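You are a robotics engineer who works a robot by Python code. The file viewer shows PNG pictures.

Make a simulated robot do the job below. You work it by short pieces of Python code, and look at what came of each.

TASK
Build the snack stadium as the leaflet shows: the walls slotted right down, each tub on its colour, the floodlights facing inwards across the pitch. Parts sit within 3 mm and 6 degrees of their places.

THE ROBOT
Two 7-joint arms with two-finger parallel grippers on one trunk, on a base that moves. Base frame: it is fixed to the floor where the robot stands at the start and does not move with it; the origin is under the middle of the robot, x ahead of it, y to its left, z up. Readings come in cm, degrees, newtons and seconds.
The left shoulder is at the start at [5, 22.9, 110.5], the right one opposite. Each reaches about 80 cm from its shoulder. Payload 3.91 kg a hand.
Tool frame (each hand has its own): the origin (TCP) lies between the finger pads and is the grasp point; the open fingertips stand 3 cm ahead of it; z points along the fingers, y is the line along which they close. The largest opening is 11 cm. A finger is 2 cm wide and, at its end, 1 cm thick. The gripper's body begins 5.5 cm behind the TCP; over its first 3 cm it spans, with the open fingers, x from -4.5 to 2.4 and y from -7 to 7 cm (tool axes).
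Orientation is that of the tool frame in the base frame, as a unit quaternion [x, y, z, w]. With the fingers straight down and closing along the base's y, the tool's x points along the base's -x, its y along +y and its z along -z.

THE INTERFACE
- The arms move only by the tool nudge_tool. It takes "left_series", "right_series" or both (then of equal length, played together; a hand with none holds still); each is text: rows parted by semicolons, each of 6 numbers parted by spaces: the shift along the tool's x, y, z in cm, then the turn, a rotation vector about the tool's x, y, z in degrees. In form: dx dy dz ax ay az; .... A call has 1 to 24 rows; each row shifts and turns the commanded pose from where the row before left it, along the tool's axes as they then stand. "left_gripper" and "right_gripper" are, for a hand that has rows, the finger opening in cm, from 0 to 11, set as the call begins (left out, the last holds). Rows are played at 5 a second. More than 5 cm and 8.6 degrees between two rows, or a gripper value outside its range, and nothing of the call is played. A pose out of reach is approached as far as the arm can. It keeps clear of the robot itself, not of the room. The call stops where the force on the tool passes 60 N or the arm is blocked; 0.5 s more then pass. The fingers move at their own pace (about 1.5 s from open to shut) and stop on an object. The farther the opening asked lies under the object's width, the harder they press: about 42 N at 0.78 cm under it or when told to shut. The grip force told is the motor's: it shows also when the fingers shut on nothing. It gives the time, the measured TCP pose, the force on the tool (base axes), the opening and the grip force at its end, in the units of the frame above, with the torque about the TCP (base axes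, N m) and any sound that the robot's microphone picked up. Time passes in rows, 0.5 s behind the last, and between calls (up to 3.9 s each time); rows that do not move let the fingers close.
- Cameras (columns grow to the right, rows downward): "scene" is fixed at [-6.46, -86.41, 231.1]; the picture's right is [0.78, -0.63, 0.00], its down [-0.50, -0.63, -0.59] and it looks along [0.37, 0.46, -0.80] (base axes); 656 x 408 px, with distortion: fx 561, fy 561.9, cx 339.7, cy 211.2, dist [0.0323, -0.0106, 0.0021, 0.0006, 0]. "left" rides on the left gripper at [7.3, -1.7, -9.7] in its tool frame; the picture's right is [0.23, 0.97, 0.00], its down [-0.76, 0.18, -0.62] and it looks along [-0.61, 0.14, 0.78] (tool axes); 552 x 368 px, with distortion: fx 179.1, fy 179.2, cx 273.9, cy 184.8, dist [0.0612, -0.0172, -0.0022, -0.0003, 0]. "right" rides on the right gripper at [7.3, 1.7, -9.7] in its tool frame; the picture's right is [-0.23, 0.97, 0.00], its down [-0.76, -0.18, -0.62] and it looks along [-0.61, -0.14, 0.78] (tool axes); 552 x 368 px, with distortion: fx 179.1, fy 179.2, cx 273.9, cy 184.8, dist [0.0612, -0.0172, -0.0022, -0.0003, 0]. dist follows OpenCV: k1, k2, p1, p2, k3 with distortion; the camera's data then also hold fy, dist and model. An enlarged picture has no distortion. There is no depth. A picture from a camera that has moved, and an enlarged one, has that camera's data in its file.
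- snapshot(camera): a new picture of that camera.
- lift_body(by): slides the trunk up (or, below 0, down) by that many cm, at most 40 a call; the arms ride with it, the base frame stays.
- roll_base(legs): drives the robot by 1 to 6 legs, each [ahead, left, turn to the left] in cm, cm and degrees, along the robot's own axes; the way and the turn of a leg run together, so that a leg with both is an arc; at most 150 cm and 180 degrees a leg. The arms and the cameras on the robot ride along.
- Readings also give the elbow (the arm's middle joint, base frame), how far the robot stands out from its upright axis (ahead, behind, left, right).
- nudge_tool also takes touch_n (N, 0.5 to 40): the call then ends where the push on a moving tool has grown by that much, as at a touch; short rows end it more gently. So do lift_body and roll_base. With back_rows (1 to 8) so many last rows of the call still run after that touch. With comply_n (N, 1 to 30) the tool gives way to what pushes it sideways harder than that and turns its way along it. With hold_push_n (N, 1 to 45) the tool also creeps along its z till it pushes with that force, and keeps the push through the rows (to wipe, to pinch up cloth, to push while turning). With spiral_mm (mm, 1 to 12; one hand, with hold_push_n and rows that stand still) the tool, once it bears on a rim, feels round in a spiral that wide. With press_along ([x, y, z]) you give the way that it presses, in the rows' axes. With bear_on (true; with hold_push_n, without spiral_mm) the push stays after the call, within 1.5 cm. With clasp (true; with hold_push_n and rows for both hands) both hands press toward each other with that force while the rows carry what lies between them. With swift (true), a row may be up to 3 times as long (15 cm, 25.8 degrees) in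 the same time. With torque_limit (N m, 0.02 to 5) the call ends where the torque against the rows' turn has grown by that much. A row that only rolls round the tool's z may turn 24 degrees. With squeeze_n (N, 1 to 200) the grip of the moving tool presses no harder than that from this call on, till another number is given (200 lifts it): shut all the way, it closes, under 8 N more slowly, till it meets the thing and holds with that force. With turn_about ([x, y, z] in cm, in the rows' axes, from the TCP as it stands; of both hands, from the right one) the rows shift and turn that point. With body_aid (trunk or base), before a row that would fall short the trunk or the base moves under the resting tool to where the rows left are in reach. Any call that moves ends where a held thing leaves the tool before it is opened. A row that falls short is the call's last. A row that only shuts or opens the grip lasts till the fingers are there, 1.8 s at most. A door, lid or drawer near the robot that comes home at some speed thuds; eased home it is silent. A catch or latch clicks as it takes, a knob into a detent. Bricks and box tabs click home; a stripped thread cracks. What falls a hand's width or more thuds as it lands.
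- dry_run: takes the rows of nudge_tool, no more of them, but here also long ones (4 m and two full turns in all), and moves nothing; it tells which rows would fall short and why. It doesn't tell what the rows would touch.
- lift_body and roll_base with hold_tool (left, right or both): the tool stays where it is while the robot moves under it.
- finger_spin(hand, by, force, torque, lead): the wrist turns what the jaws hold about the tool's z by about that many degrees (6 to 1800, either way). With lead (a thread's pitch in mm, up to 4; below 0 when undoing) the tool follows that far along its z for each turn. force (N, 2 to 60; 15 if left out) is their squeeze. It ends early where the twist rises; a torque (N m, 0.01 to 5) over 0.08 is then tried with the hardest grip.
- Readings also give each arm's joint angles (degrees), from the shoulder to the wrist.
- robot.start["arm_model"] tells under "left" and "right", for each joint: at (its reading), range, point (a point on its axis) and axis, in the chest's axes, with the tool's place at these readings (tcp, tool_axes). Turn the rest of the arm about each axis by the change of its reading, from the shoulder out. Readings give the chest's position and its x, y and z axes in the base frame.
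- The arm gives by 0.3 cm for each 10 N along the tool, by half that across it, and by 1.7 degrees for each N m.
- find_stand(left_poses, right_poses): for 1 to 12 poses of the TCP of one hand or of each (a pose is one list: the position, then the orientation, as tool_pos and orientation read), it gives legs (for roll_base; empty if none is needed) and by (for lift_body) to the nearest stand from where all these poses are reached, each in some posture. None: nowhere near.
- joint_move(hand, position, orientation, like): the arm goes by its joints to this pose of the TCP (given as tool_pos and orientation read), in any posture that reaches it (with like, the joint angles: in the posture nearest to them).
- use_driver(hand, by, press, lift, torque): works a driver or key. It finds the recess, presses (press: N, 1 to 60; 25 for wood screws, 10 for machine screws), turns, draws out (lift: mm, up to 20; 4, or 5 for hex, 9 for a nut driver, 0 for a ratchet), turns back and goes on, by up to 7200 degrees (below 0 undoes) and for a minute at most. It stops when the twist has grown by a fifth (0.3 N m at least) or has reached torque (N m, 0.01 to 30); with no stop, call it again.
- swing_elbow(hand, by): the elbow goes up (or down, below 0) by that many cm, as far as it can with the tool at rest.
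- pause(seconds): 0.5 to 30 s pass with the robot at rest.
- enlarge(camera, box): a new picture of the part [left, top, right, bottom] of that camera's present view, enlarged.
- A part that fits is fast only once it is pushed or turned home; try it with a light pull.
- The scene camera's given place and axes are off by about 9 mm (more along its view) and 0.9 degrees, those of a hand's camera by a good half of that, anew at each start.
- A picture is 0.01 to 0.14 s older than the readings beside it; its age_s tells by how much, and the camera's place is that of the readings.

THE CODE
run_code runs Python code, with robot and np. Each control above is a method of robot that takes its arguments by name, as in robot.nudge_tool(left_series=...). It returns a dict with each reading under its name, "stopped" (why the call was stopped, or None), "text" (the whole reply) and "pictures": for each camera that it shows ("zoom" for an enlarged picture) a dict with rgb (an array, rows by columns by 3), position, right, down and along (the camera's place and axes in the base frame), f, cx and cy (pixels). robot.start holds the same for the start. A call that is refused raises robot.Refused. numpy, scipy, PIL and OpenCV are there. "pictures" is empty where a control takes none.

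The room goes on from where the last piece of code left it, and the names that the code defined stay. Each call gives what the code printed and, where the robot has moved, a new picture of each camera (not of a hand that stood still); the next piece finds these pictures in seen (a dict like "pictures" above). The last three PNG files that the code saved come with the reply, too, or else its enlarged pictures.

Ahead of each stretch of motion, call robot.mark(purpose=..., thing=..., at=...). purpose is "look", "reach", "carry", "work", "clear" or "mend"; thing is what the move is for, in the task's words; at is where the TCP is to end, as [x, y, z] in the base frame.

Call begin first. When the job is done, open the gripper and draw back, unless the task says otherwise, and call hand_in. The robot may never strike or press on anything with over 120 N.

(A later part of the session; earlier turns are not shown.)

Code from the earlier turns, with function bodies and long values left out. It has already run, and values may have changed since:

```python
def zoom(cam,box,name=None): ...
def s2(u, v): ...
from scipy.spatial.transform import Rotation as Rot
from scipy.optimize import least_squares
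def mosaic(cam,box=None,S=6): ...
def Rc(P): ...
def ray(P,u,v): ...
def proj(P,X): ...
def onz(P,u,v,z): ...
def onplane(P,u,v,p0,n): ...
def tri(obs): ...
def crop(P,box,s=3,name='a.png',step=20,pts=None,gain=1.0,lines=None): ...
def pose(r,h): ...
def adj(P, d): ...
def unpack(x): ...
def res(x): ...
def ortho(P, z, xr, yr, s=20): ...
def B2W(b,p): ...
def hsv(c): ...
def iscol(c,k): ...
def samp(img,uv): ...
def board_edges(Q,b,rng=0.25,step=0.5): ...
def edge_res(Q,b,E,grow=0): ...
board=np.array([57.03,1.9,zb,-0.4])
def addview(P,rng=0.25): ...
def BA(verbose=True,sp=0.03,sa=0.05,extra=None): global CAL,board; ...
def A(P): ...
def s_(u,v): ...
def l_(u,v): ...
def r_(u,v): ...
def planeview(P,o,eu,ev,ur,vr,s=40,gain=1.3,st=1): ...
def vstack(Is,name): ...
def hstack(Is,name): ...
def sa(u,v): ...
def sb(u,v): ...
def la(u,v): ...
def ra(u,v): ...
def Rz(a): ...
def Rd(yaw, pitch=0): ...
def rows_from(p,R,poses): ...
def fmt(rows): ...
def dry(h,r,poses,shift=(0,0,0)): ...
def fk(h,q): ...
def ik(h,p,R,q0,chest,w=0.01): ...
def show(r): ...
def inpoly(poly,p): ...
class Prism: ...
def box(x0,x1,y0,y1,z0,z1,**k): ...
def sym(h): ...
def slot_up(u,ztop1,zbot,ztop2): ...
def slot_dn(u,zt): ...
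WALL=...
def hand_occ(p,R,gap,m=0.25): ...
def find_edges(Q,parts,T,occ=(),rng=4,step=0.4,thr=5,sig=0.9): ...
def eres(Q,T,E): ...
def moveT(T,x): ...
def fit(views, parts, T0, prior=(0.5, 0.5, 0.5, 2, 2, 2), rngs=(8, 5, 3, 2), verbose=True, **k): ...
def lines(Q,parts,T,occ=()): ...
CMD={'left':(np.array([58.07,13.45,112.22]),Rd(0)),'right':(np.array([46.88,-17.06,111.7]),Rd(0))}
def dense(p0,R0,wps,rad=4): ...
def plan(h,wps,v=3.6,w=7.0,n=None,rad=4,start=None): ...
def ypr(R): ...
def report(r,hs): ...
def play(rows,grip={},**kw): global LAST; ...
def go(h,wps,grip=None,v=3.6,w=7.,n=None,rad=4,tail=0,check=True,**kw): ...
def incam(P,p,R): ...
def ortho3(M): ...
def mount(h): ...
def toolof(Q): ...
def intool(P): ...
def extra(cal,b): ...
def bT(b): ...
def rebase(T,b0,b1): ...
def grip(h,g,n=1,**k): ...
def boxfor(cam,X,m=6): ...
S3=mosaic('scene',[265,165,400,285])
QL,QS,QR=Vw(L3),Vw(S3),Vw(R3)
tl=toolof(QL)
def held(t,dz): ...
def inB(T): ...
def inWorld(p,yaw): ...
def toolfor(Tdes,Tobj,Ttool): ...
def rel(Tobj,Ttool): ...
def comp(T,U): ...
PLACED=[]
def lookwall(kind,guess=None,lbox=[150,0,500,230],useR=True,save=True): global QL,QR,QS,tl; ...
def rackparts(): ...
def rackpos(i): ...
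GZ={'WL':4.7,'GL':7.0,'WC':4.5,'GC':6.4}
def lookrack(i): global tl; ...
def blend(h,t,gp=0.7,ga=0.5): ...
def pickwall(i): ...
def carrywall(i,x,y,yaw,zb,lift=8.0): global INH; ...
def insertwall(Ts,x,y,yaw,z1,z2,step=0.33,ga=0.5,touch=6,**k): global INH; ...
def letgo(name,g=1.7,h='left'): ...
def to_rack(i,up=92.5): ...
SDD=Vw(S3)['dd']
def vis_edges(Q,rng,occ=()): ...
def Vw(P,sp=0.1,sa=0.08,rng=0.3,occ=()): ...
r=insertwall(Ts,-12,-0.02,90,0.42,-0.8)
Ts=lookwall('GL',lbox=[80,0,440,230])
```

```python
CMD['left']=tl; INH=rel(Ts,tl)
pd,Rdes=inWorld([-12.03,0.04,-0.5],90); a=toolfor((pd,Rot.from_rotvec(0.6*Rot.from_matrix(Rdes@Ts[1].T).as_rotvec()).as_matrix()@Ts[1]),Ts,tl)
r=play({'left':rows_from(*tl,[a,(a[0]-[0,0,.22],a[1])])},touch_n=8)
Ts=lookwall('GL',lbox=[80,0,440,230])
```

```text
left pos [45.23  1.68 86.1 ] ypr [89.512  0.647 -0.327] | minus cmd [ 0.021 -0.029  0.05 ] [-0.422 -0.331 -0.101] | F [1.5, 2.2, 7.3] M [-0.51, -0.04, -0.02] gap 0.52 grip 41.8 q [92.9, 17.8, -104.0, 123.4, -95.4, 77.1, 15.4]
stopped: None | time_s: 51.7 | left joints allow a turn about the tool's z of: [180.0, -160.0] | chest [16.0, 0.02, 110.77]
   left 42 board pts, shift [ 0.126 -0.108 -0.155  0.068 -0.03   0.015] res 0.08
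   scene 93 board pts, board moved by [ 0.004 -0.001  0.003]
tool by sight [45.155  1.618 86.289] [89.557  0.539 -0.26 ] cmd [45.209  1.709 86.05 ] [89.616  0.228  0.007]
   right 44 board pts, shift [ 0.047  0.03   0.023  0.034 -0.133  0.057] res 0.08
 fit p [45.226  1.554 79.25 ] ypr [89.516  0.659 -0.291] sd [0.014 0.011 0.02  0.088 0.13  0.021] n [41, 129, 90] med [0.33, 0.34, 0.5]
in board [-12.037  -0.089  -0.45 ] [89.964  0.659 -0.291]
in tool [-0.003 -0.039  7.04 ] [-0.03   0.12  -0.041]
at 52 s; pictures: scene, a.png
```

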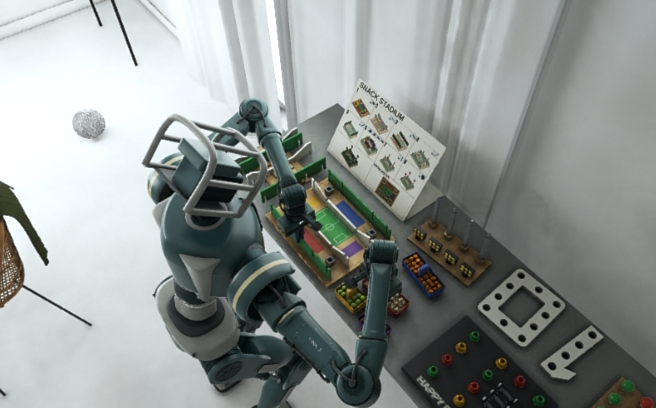

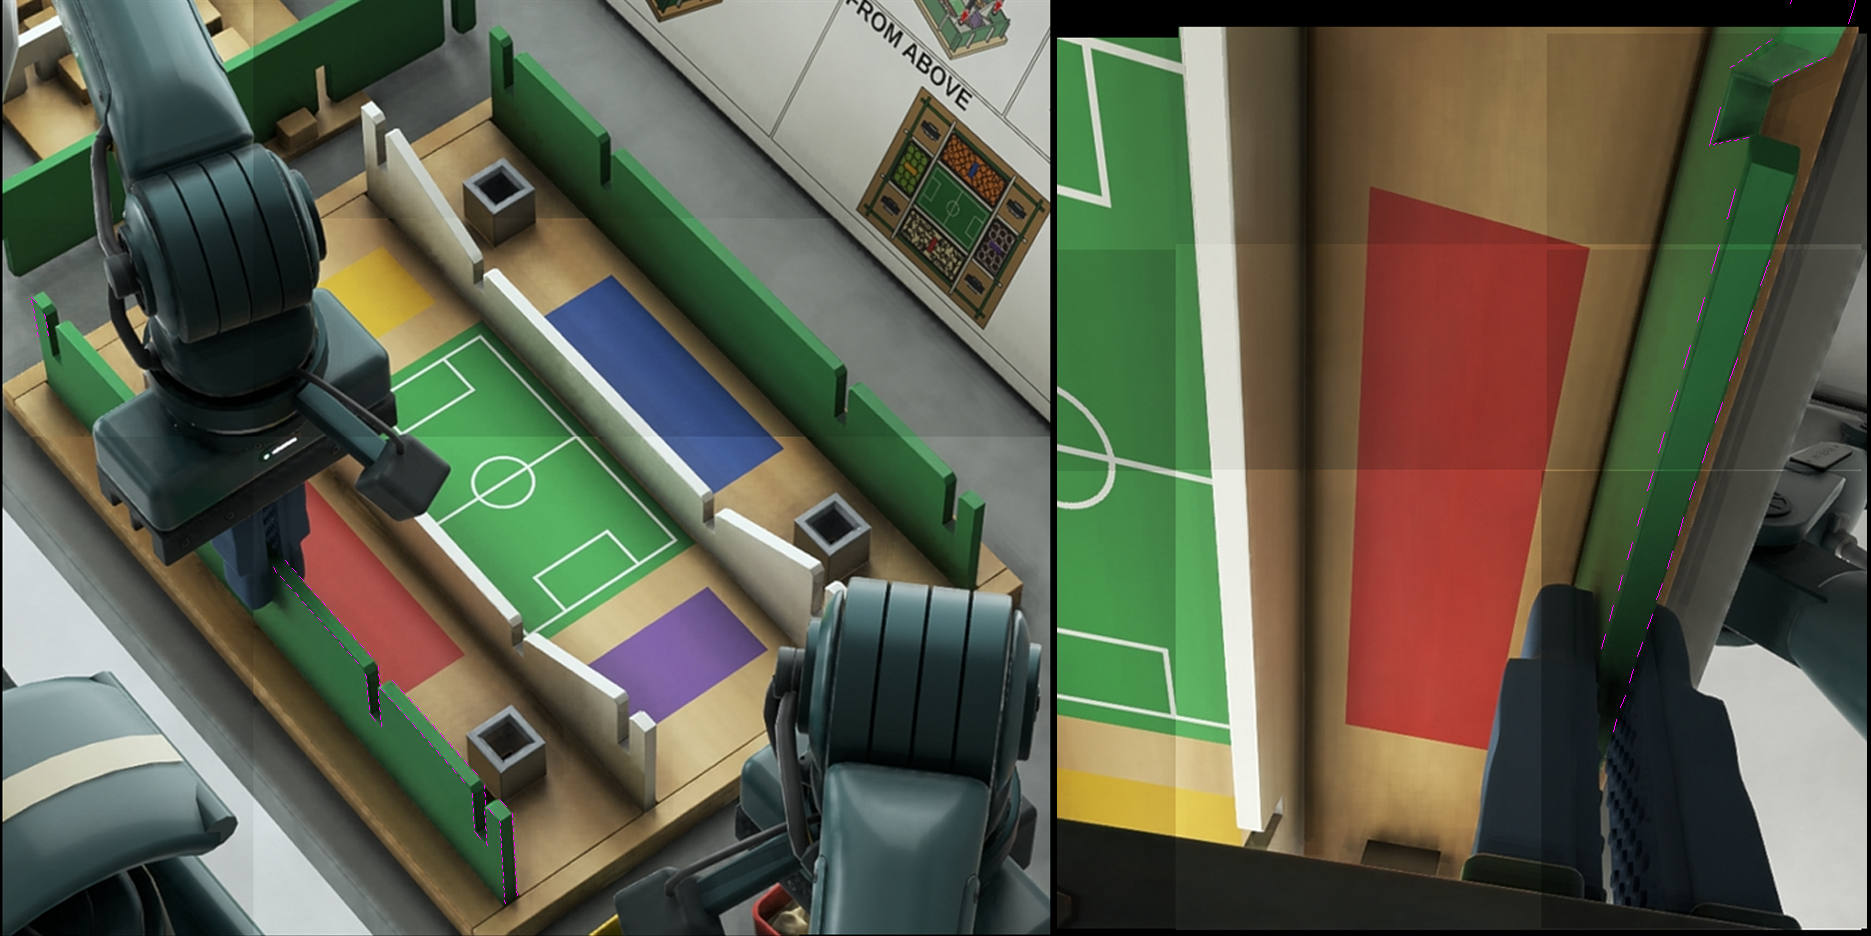

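```python
robot.mark(purpose='mend',thing='green long wall',at=[45.2,1.75,86.05])
p,R=CMD['left']
r=play({'left':rows_from(p,R,[(p+[0,0.05,0.32],R),(p+[0,0.10,0.32],R),(p+[0,0.10,0.1],R),(p+[0,0.10,-0.08],R)])},touch_n=9)
Ts=lookwall('GL',lbox=[80,0,440,230])
```

```text
left pos [45.29  1.7  85.92] ypr [89.514 -0.243 -0.08 ] | minus cmd [ 0.081 -0.109 -0.05 ] [ 0.471 -0.091 -0.102] | F [1.4, -0.8, 4.5] M [-0.06, -0.06, -0.03] gap 0.52 grip 42.0 q [92.8, 17.5, -104.3, 123.0, -95.2, 77.5, 15.3]
stopped: None | time_s: 52.8 | left joints allow a turn about the tool's z of: [180.0, -160.0] | chest [16.02, 0.01, 110.77]
   left 49 board pts, shift [ 0.007 -0.071 -0.071  0.033  0.02  -0.091] res 0.07
   scene 96 board pts, board moved by [ 0.005 -0.002  0.006]
tool by sight [45.164  1.71  86.089] [89.543 -0.155 -0.062] cmd [45.209  1.809 85.97 ] [89.616  0.228  0.007]
   right 51 board pts, shift [ 0.037  0.041  0.035  0.037 -0.125  0.049] res 0.07
 fit p [45.227  1.736 79.061] ypr [89.52  -0.07  -0.208] sd [0.015 0.013 0.021 0.098 0.138 0.022] n [40, 131, 90] med [0.34, 0.36, 0.58]
in board [-12.037   0.093  -0.639] [89.968 -0.07  -0.208]
in tool [-0.007 -0.055  7.028] [-0.147  0.085 -0.023]
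at 53 s; pictures: scene, a.png
```

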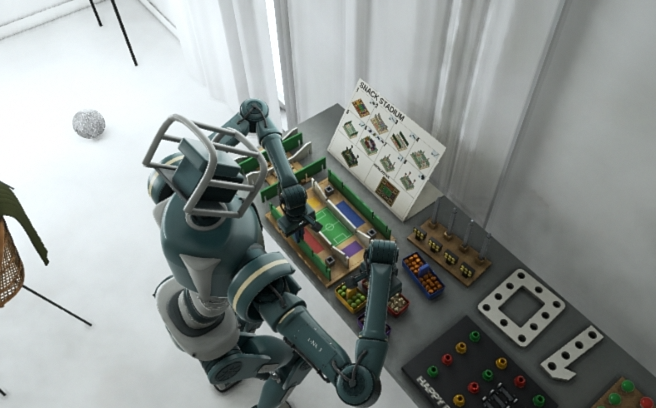

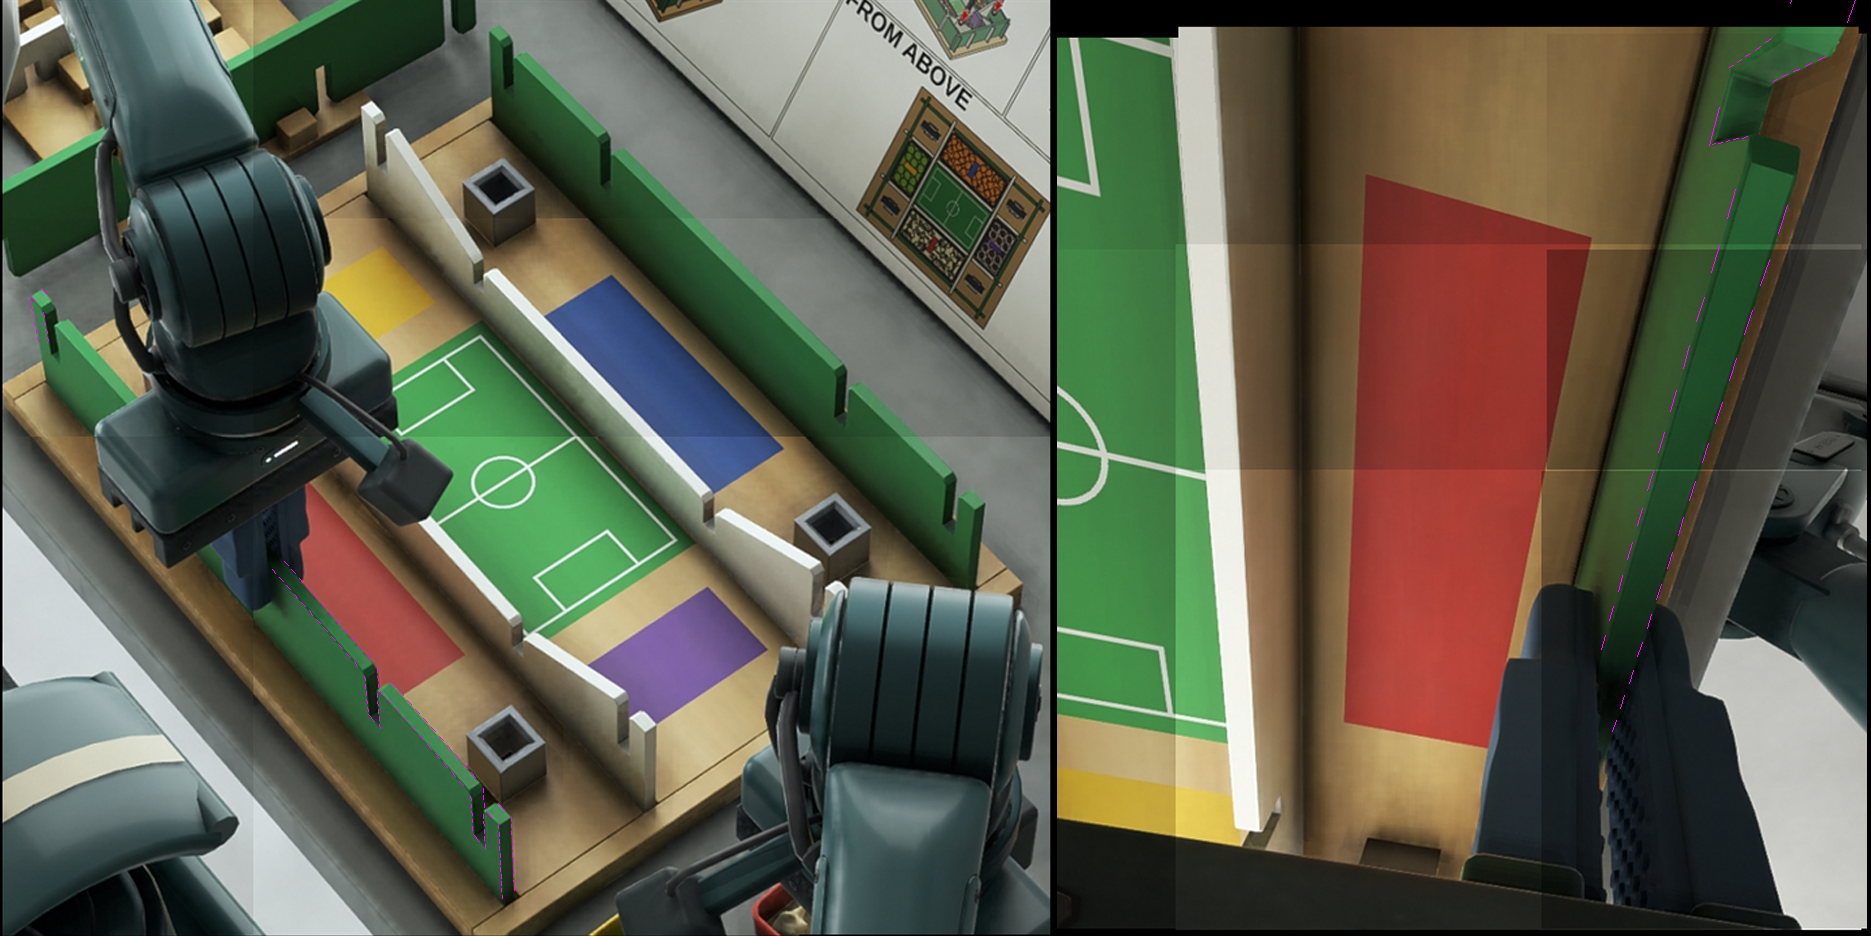

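```python
PLACED.append((WALL['GL'],inWorld([-12,0.09,-0.65],90)))
blend('left',(tl[0]-[0,0,.12],tl[1]),0.5,0.3)
GZ['WC']=4.2
r=letgo('green long wall')
r=to_rack(3)
lookrack(3)
def checkplaced(extra_views=(),idx=None,pr=(.1,.1,.1,1.5,.2,.2)):
    global QS
    QS=Vw(mosaic('scene',[265,165,400,285]))
    for j in idx or range(1,len(PLACED)):
        oc=[q for k,q in enumerate(PLACED) if k!=j]
        T=fit([(QS,oc)]+[(Q,oc+o) for Q,o in extra_views],PLACED[j][0],PLACED[j][1],prior=pr,verbose=False,rngs=(5,3,2)); print(j,*inB(T)); PLACED[j]=(PLACED[j][0],T)
    crop(QS,[0,0,810,720],2,'b.png',step=0,lines=sum([lines(QS,q[0],q[1],[o for o in PLACED if o is not q]) for q in PLACED[1:]],[]))
QR=Vw(mosaic('right',[390,20,552,200],S=5))
checkplaced([(QR,[])])
```

```text
left pos [45.28  1.7  85.92] ypr [89.514 -0.243 -0.08 ] | minus cmd [ 0.094 -0.06  -0.049] [ 0.356 -0.069 -0.08 ] | F [-0.4, 0.4, 0.0] M [-0.01, 0.01, -0.01] gap 1.72 grip 0.0 q [92.8, 17.5, -104.3, 123.1, -95.2, 77.5, 15.3]
stopped: None | time_s: 53.8 | left joints allow a turn about the tool's z of: [180.0, -160.0] | chest [16.03, 0.0, 110.75]
left pos [59.39 33.04 89.72] ypr [-1.718  0.238  0.569] | minus cmd [-0.035 -0.118  0.22 ] [0.577 0.219 0.331] | F [0.0, 0.7, -0.2] M [-0.01, -0.01, -0.03] gap 1.72 grip 0.1 q [94.3, 66.3, -98.6, 106.3, -90.0, 85.5, -141.9]
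stopped: None | time_s: 57.8 | left joints allow a turn about the tool's z of: [30.0, -310.0] | chest [16.09, 0.03, 110.59]
 fit p [59.18  24.115 78.55 ] ypr [-1.963 -0.127 -0.117] sd [0.007 0.002 0.009 0.039 0.06  0.021] n [328] med [0.27]
tool by sight [59.456 33.058 89.779] [-1.778  0.273  0.643] cmd [59.425 33.158 89.5  ] wall in tool [-0.019 -0.026 11.137]
   right 42 board pts, shift [ 0.041  0.016  0.033  0.043 -0.114  0.059] res 0.05
   scene 114 board pts, board moved by [ 0.004 -0.001  0.006]
1 [ 4.996 -0.024 -0.683] [89.798 -0.023  0.141]
2 [-4.987 -0.024 -0.701] [89.833  0.022  0.083]
3 [12.026  0.031 -0.676] [89.941  0.134  0.455]
4 [-12.043   0.1    -0.706] [89.928  0.046  0.055]
at 58 s; pictures: scene, left, a.png, b.png
```

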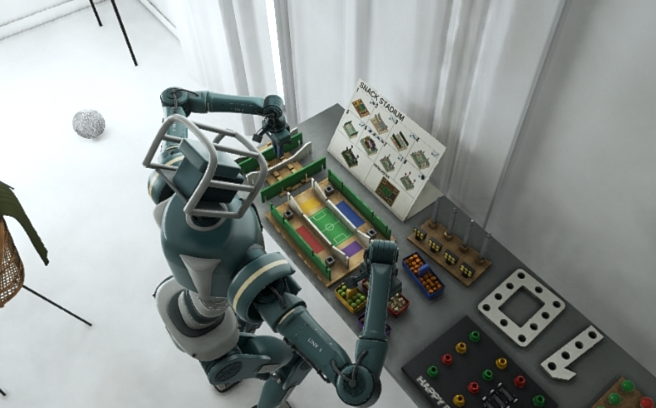

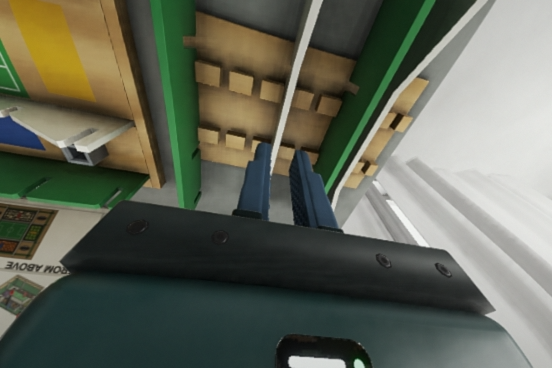

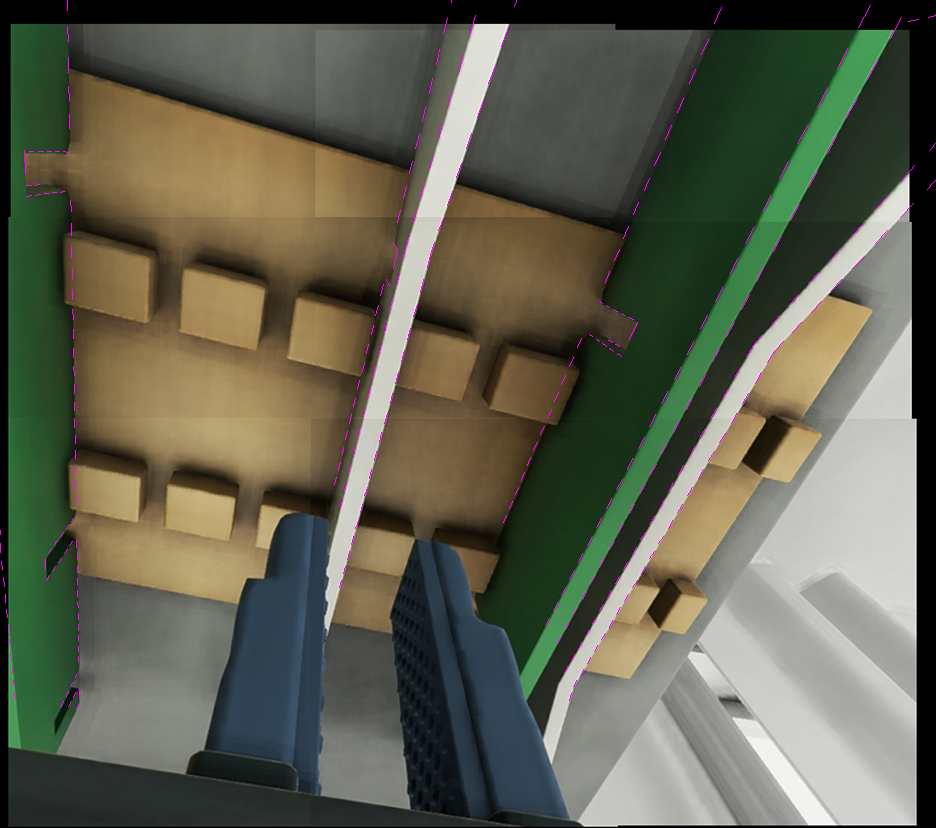

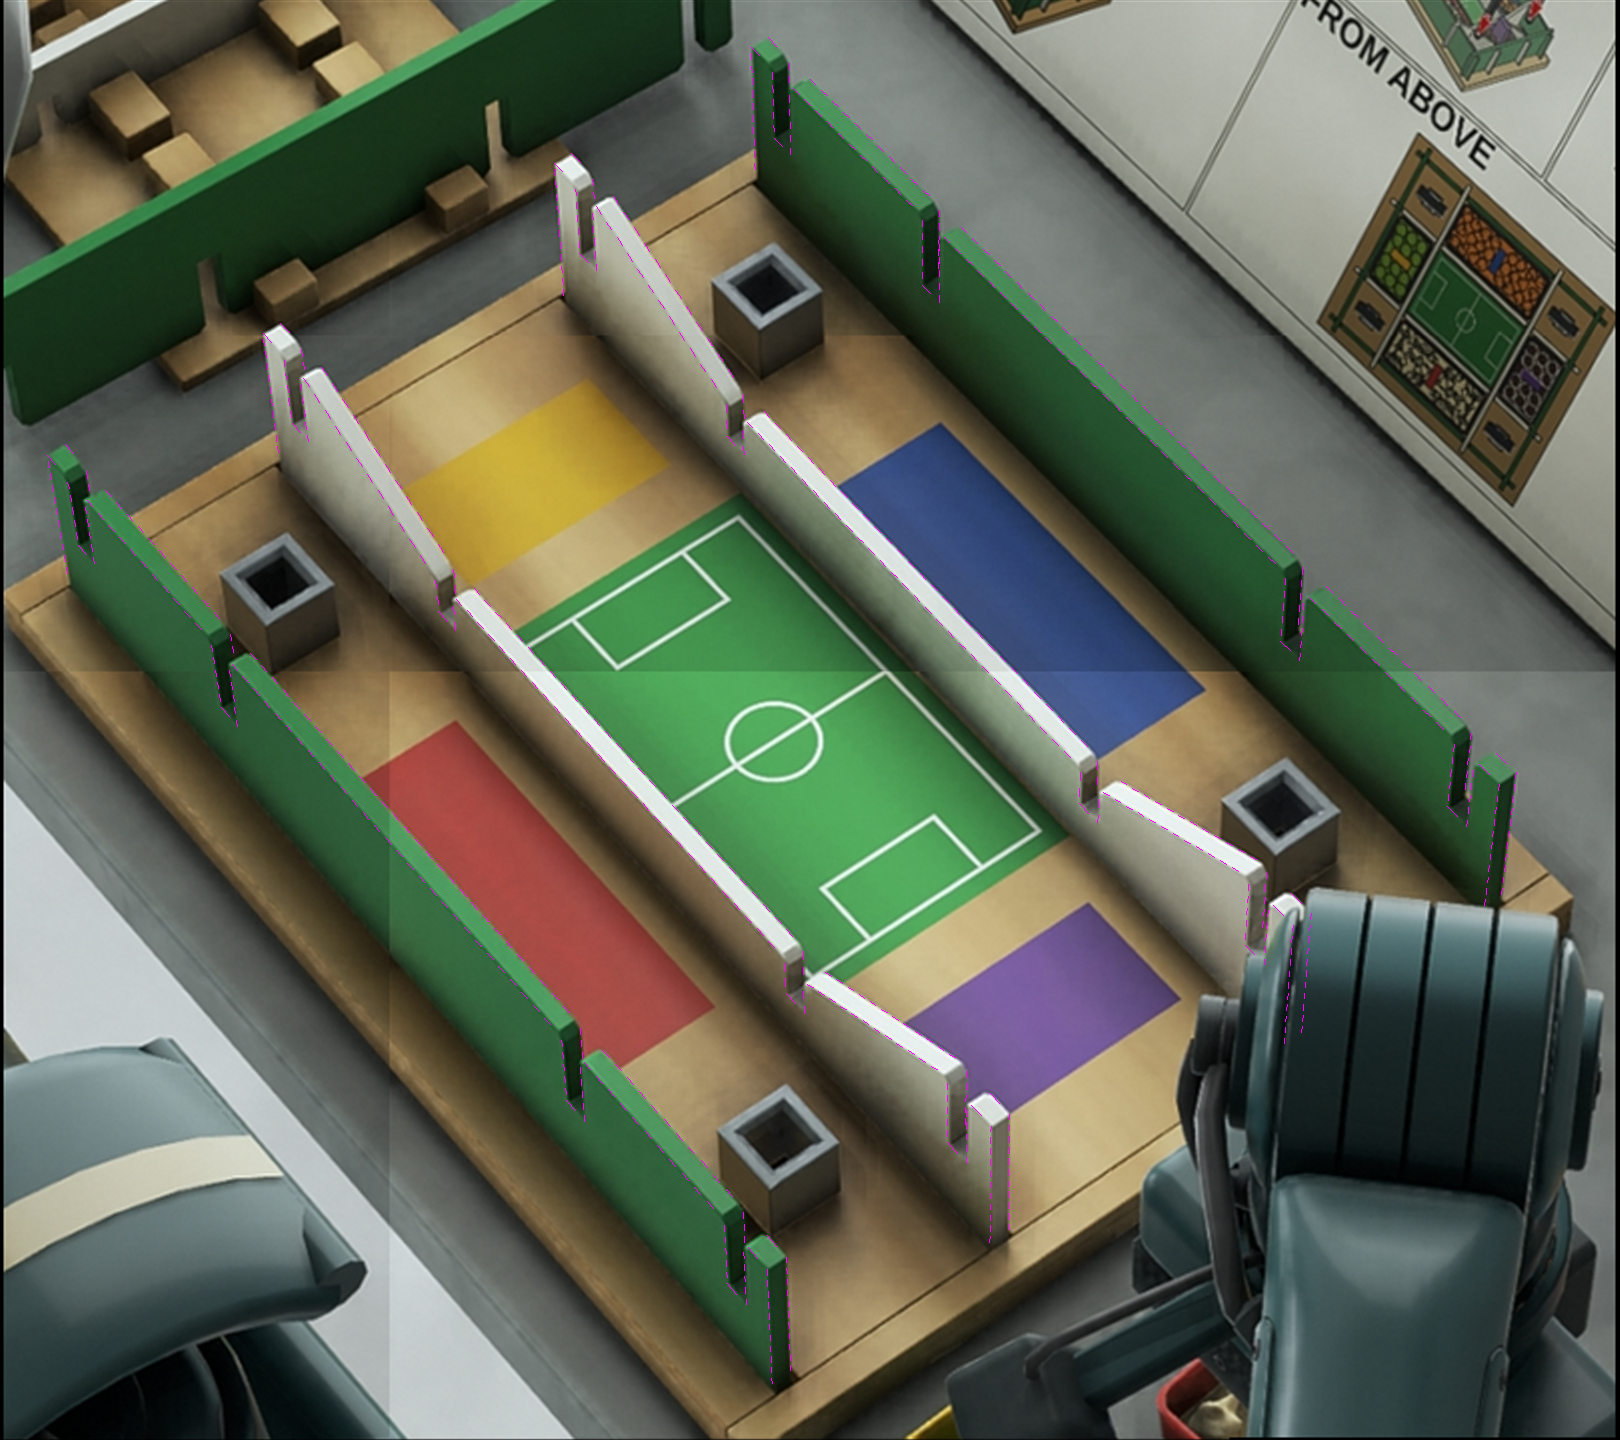

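```python
blend('left',tl,0.85,0.6)
r=pickwall(3)
assert 0.3<r['left_finger_gap']<0.65
r=carrywall(3,0,-7.97,0,6.45)
Ts=lookwall('WC',lbox=[150,0,540,230])
```

```text
left pos [59.25 33.23 82.9 ] ypr [-2.292 -0.222  0.348] | minus cmd [-0.175  0.072  0.057] [ 0.34  -0.235 -0.242] | F [-0.8, 0.6, 0.5] M [-0.02, -0.03, 0.01] gap 1.72 grip 0.0 q [88.2, 65.2, -103.9, 104.3, -95.0, 75.2, -142.3]
stopped: None | time_s: 59.4 | left joints allow a turn about the tool's z of: [30.0, -310.0] | chest [16.09, 0.03, 110.57]
left pos [59.26 33.23 82.89] ypr [-2.292 -0.222  0.348] | minus cmd [-0.165  0.072  0.047] [ 0.34  -0.235 -0.242] | F [-0.1, -0.1, -0.2] M [0.04, -0.01, 0.01] gap 0.46 grip 41.7 q [88.2, 65.1, -103.9, 104.3, -95.0, 75.2, -142.3]
stopped: None | time_s: 60.2 | left joints allow a turn about the tool's z of: [30.0, -310.0] | chest [16.09, 0.03, 110.57]
left pos [57.   -6.35 89.96] ypr [-0.573 -0.23  -0.113] | minus cmd [-0.201  0.071 -0.43 ] [-0.115 -0.229 -0.125] | F [0.0, 0.0, -1.0] M [-0.02, -0.02, -0.01] gap 0.46 grip 41.7 q [93.3, 4.1, -97.0, 89.0, -86.8, 83.3, -96.1]
stopped: None | time_s: 64.7 | left joints allow a turn about the tool's z of: [70.0, -270.0] | chest [16.16, -0.14, 110.87]
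   left 106 board pts, shift [-0.075 -0.016  0.058  0.012 -0.035 -0.001] res 0.06
   scene 105 board pts, board moved by [ 0.019 -0.001  0.035]
tool by sight [57.    -6.402 90.273] [-0.62  -0.251 -0.136] cmd [57.201 -6.421 90.39 ] [-0.448  0.     0.   ]
   right 41 board pts, shift [ 0.027  0.009  0.007  0.077 -0.1    0.028] res 0.07
 fit p [57.069 -6.424 86.107] ypr [-0.53   0.002  0.253] sd [0.006 0.005 0.005 0.062 0.041 0.033] n [51, 151, 103] med [0.19, 0.25, 0.46]
in board [-0.132 -7.974  6.407] [-0.081  0.002  0.253]
in tool [-0.051 -0.012  4.166] [0.389 0.253 0.09 ]
at 65 s; pictures: scene, left, a.png
```

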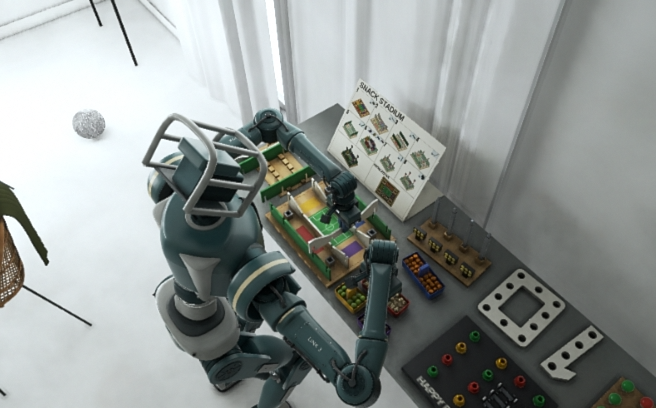

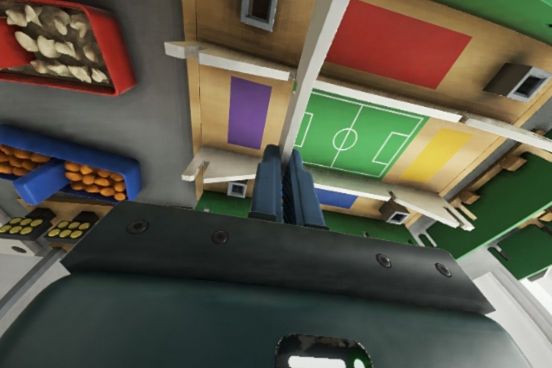

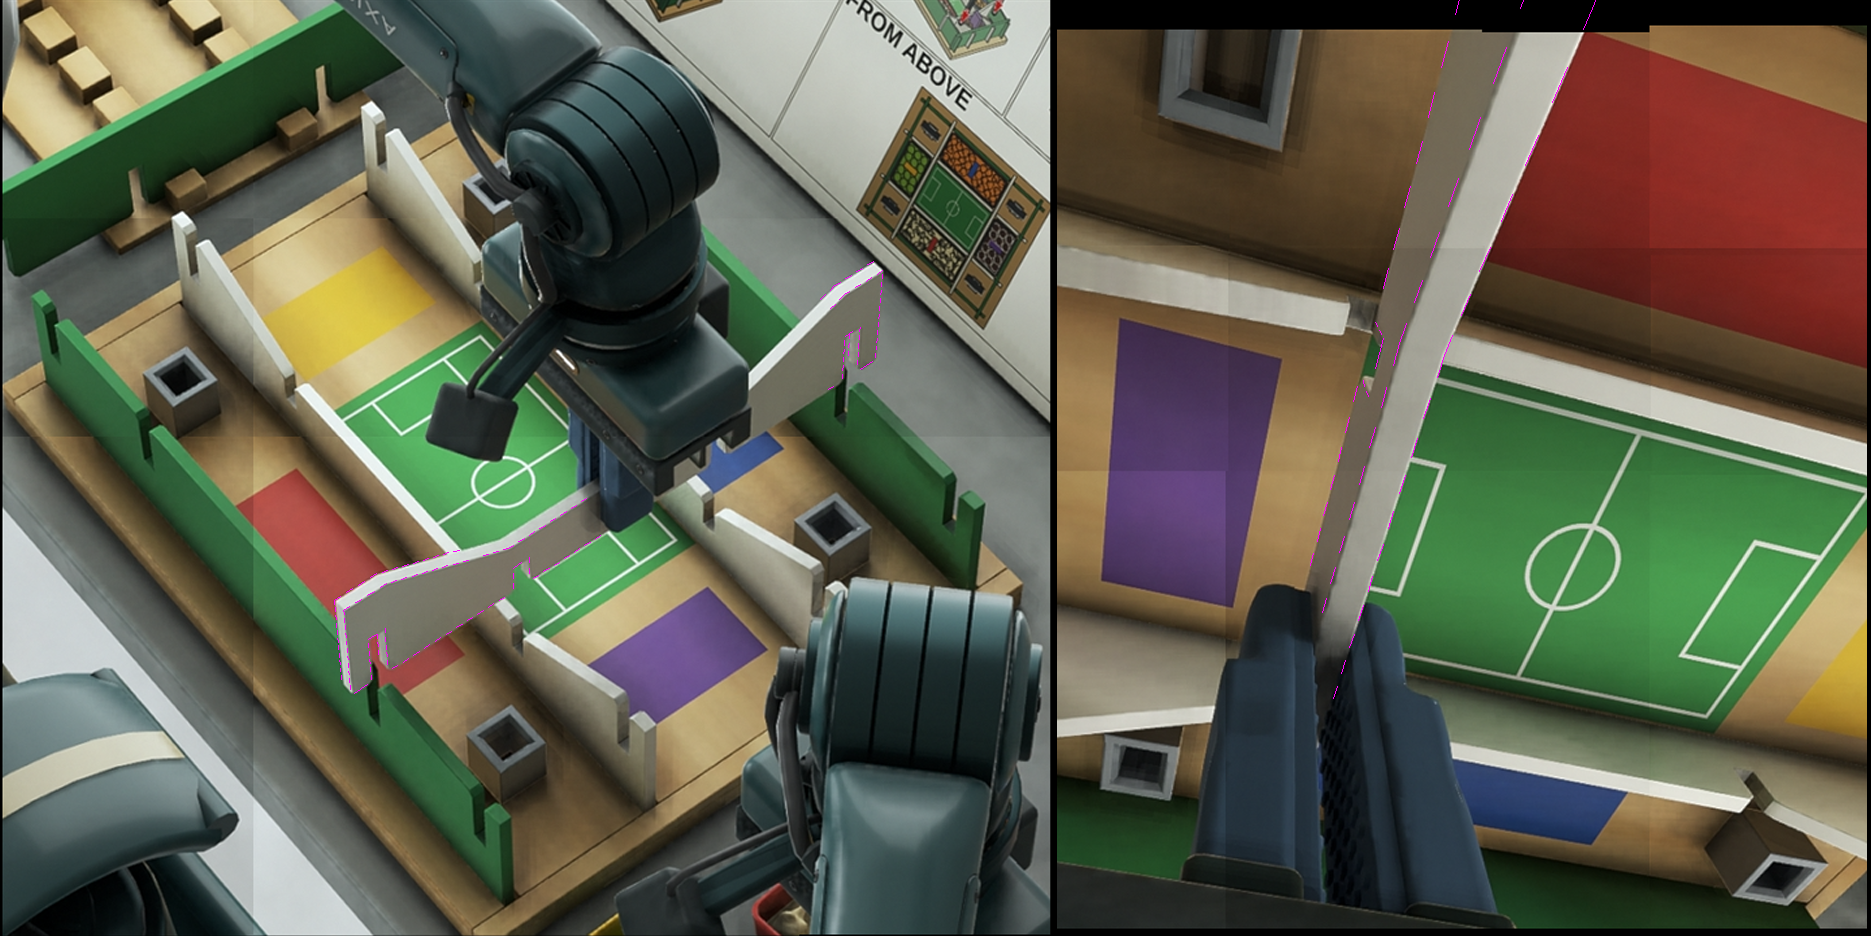

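```python
r=insertwall(Ts,0,-7.97,-0.08,6.1,-0.2,step=0.48,touch=7)
Ts=lookwall('WC',lbox=[150,0,540,230])
```

```text
left pos [57.18 -6.3  83.67] ypr [-0.573 -0.23  -0.113] | minus cmd [0.048 0.089 0.004] [0.156 0.021 0.047] | F [-0.1, 1.4, 5.8] M [0.02, 0.14, -0.02] gap 0.46 grip 42.0 q [87.2, 3.0, -101.8, 86.5, -92.3, 77.9, -96.5]
stopped: None | time_s: 68.0 | left joints allow a turn about the tool's z of: [70.0, -270.0] | chest [16.13, -0.13, 110.89]
   left 103 board pts, shift [ 0.001 -0.015  0.023  0.109 -0.046 -0.022] res 0.07
   scene 53 board pts, board moved by [ 0.033 -0.006  0.056]
tool by sight [57.143 -6.437 83.857] [-0.575 -0.136 -0.089] cmd [57.132 -6.389 83.666] [-0.619 -0.252 -0.269]
   right 21 board pts, shift [ 0.033  0.018  0.06   0.008 -0.073  0.013] res 0.06
 fit p [57.228 -6.467 79.639] ypr [-0.5    0.041 -0.17 ] sd [0.006 0.01  0.011 0.154 0.065 0.039] n [32, 93, 95] med [0.62, 0.19, 0.43]
in board [ 0.028 -8.016 -0.06 ] [-0.052  0.041 -0.17 ]
in tool [-0.076 -0.023  4.218] [-0.082  0.176  0.075]
at 68 s; pictures: scene, left, a.png
```

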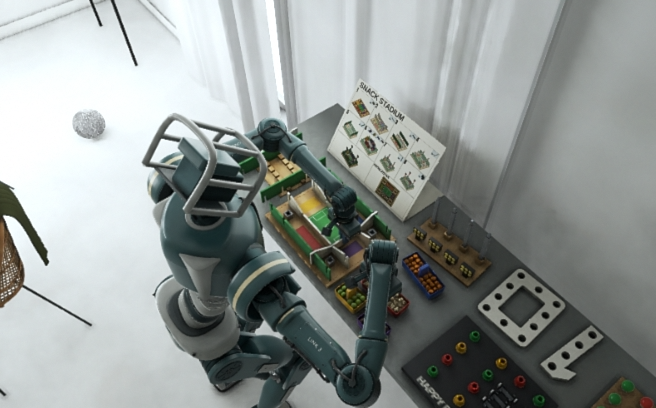

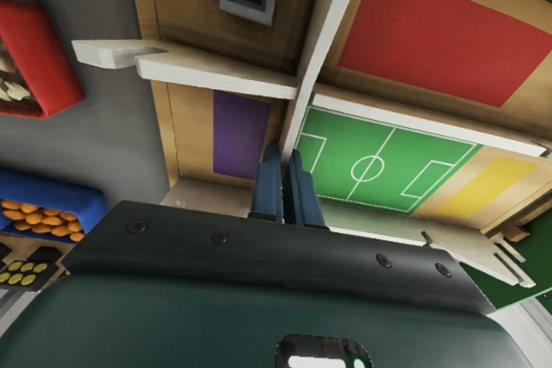

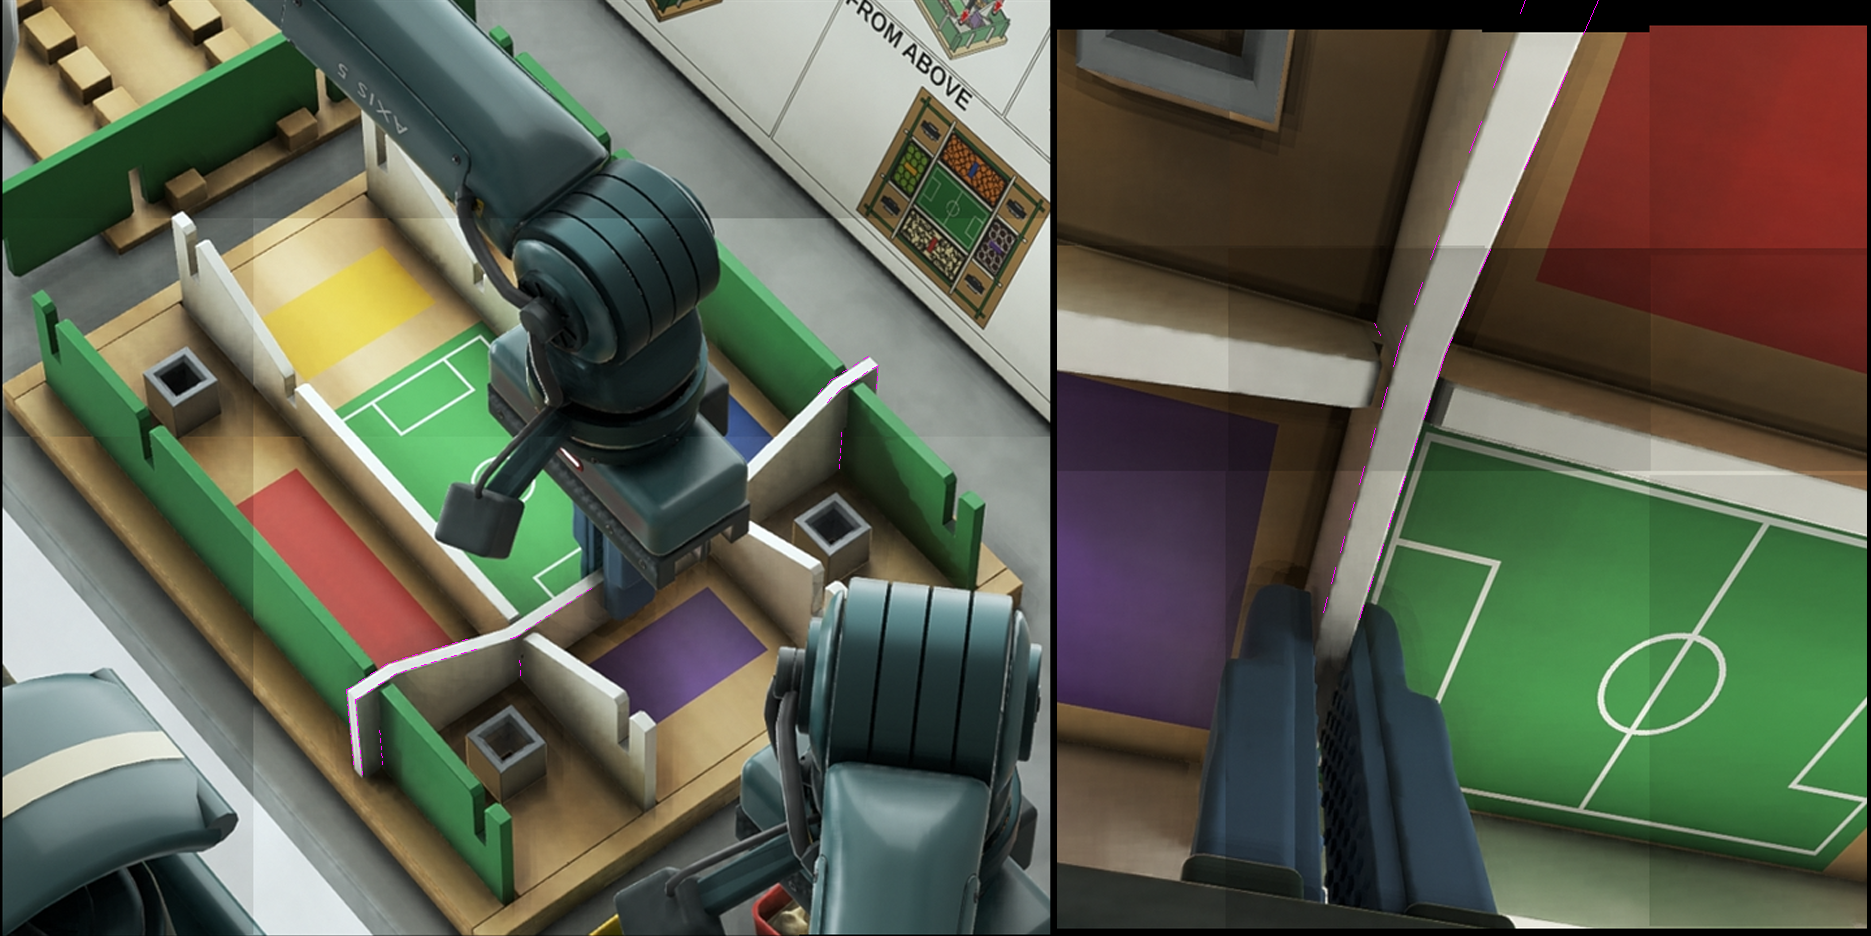

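```python
PLACED.append((WALL['WC'],Ts))
r=letgo('white cross wall')
r=to_rack(6,up=91.5)
lookrack(6)
```

```text
left pos [57.17 -6.3  83.66] ypr [-0.573 -0.229  0.001] | minus cmd [ 0.038  0.089 -0.006] [0.271 0.02  0.047] | F [0.6, 0.3, 0.3] M [-0.04, -0.03, -0.02] gap 1.68 grip 0.0 q [87.3, 3.0, -101.8, 86.6, -92.3, 77.9, -96.5]
stopped: None | time_s: 69.0 | left joints allow a turn about the tool's z of: [70.0, -270.0] | chest [16.16, -0.14, 110.87]
left pos [60.05 42.23 89.52] ypr [-2.291  0.119  0.227] | minus cmd [0.303 0.077 0.02 ] [ 0.231  0.11  -0.242] | F [-0.7, 0.7, 0.0] M [-0.01, -0.01, 0.04] gap 1.68 grip 0.0 q [91.9, 73.6, -97.0, 96.9, -90.3, 85.0, -159.0]
stopped: None | time_s: 73.1 | left joints allow a turn about the tool's z of: [10.0, -330.0] | chest [16.07, -0.02, 111.21]
 fit p [58.835 24.158 78.738] ypr [-2.068  0.05  -0.08 ] sd [0.029 0.007 0.048 0.08  0.159 0.036] n [139] med [0.2]
tool by sight [60.191 42.13  89.644] [-2.225 -0.026  0.289] cmd [59.747 42.153 89.5  ] wall in tool [ 0.45 -0.05 11.  ]
at 73 s; pictures: scene, left, a.png
```

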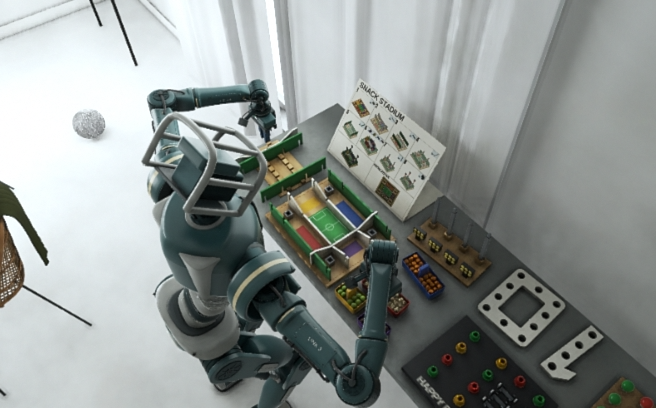

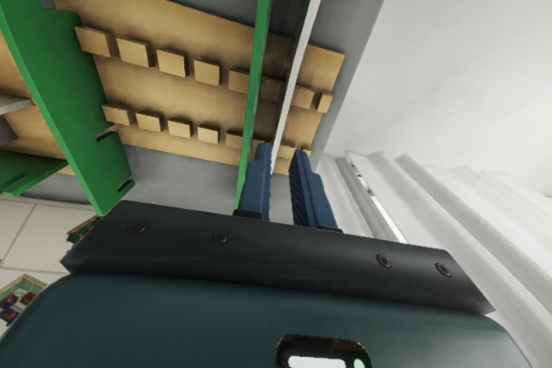

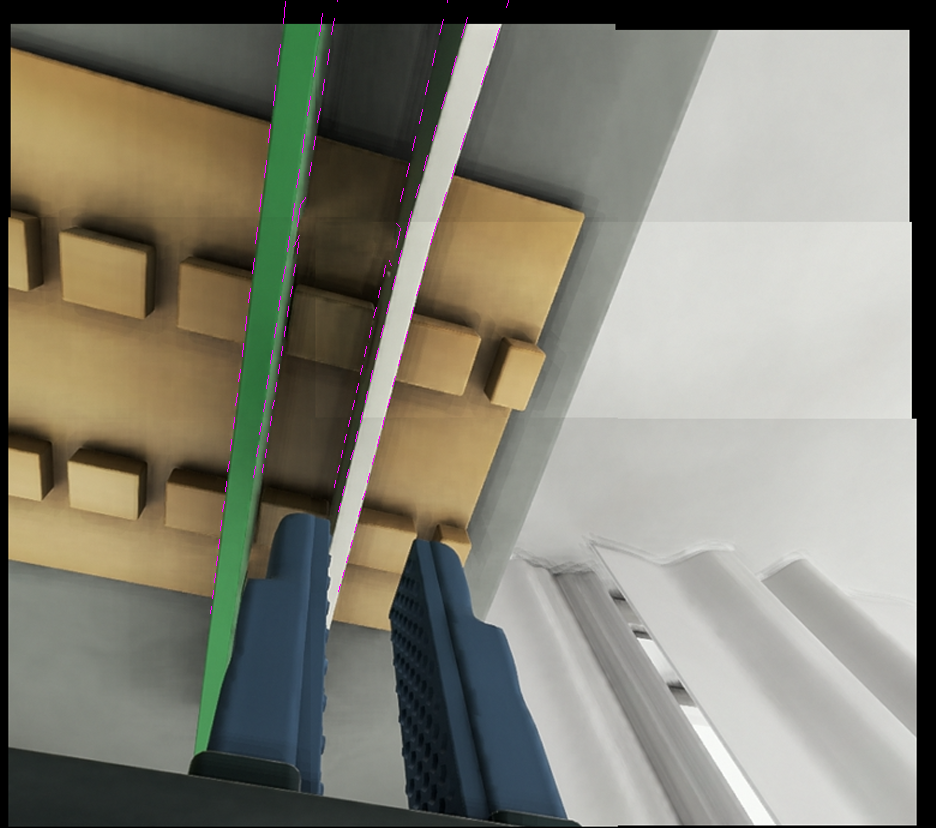

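```python
blend('left',tl,0.6,0.4)
r=pickwall(6)
assert 0.3<r['left_finger_gap']<0.65
r=carrywall(6,0,8.02,0,6.45)
Ts=lookwall('WC',lbox=[20,0,440,230])
```

```text
left pos [59.66 42.14 82.82] ypr [-2.291  0.119  0.227] | minus cmd [-0.087 -0.013 -0.023] [ 0.231  0.11  -0.242] | F [1.2, -1.3, -0.9] M [-0.02, 0.0, 0.03] gap 1.68 grip 0.0 q [86.6, 72.0, -102.7, 95.1, -92.8, 74.4, -158.7]
stopped: None | time_s: 74.8 | left joints allow a turn about the tool's z of: [10.0, -330.0] | chest [16.06, -0.04, 111.38]
left pos [59.65 42.14 82.82] ypr [-2.292  0.005  0.229] | minus cmd [-0.097 -0.013 -0.023] [ 0.229 -0.004 -0.242] | F [-0.8, 0.0, 0.2] M [0.0, -0.03, -0.02] gap 0.47 grip 42.4 q [86.6, 72.1, -102.7, 95.2, -92.8, 74.3, -158.7]
stopped: None | time_s: 75.6 | left joints allow a turn about the tool's z of: [10.0, -330.0] | chest [16.06, -0.04, 111.38]
left pos [57.24  9.56 90.25] ypr [-0.573  0.     0.   ] | minus cmd [-0.086 -0.008 -0.14 ] [-0.    -0.    -0.125] | F [0.2, -0.1, 0.0] M [0.0, 0.01, 0.05] gap 0.47 grip 42.2 q [93.9, 32.7, -96.8, 109.3, -88.5, 84.7, -104.3]
stopped: None | time_s: 79.3 | left joints allow a turn about the tool's z of: [60.0, -280.0] | chest [15.96, 0.02, 110.48]
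   left 88 board pts, shift [-0.019 -0.032 -0.096  0.059 -0.068  0.018] res 0.08
   scene 86 board pts, board moved by [ 0.    -0.005 -0.022]
tool by sight [57.211  9.476 90.389] [-0.575 -0.008  0.092] cmd [57.326  9.568 90.39 ] [-0.448  0.    -0.   ]
   right 24 board pts, shift [ 0.035  0.021  0.054  0.029 -0.086  0.021] res 0.08
 fit p [57.357  9.476 86.026] ypr [-0.495 -0.067  0.325] sd [0.007 0.006 0.014 0.072 0.074 0.04 ] n [53, 177, 1] med [0.19, 0.21, 1.34]
in board [0.032 7.928 6.326] [-0.046 -0.067  0.325]
in tool [-0.146 -0.006  4.363] [ 0.233 -0.059  0.081]
at 79 s; pictures: scene, left, a.png
```

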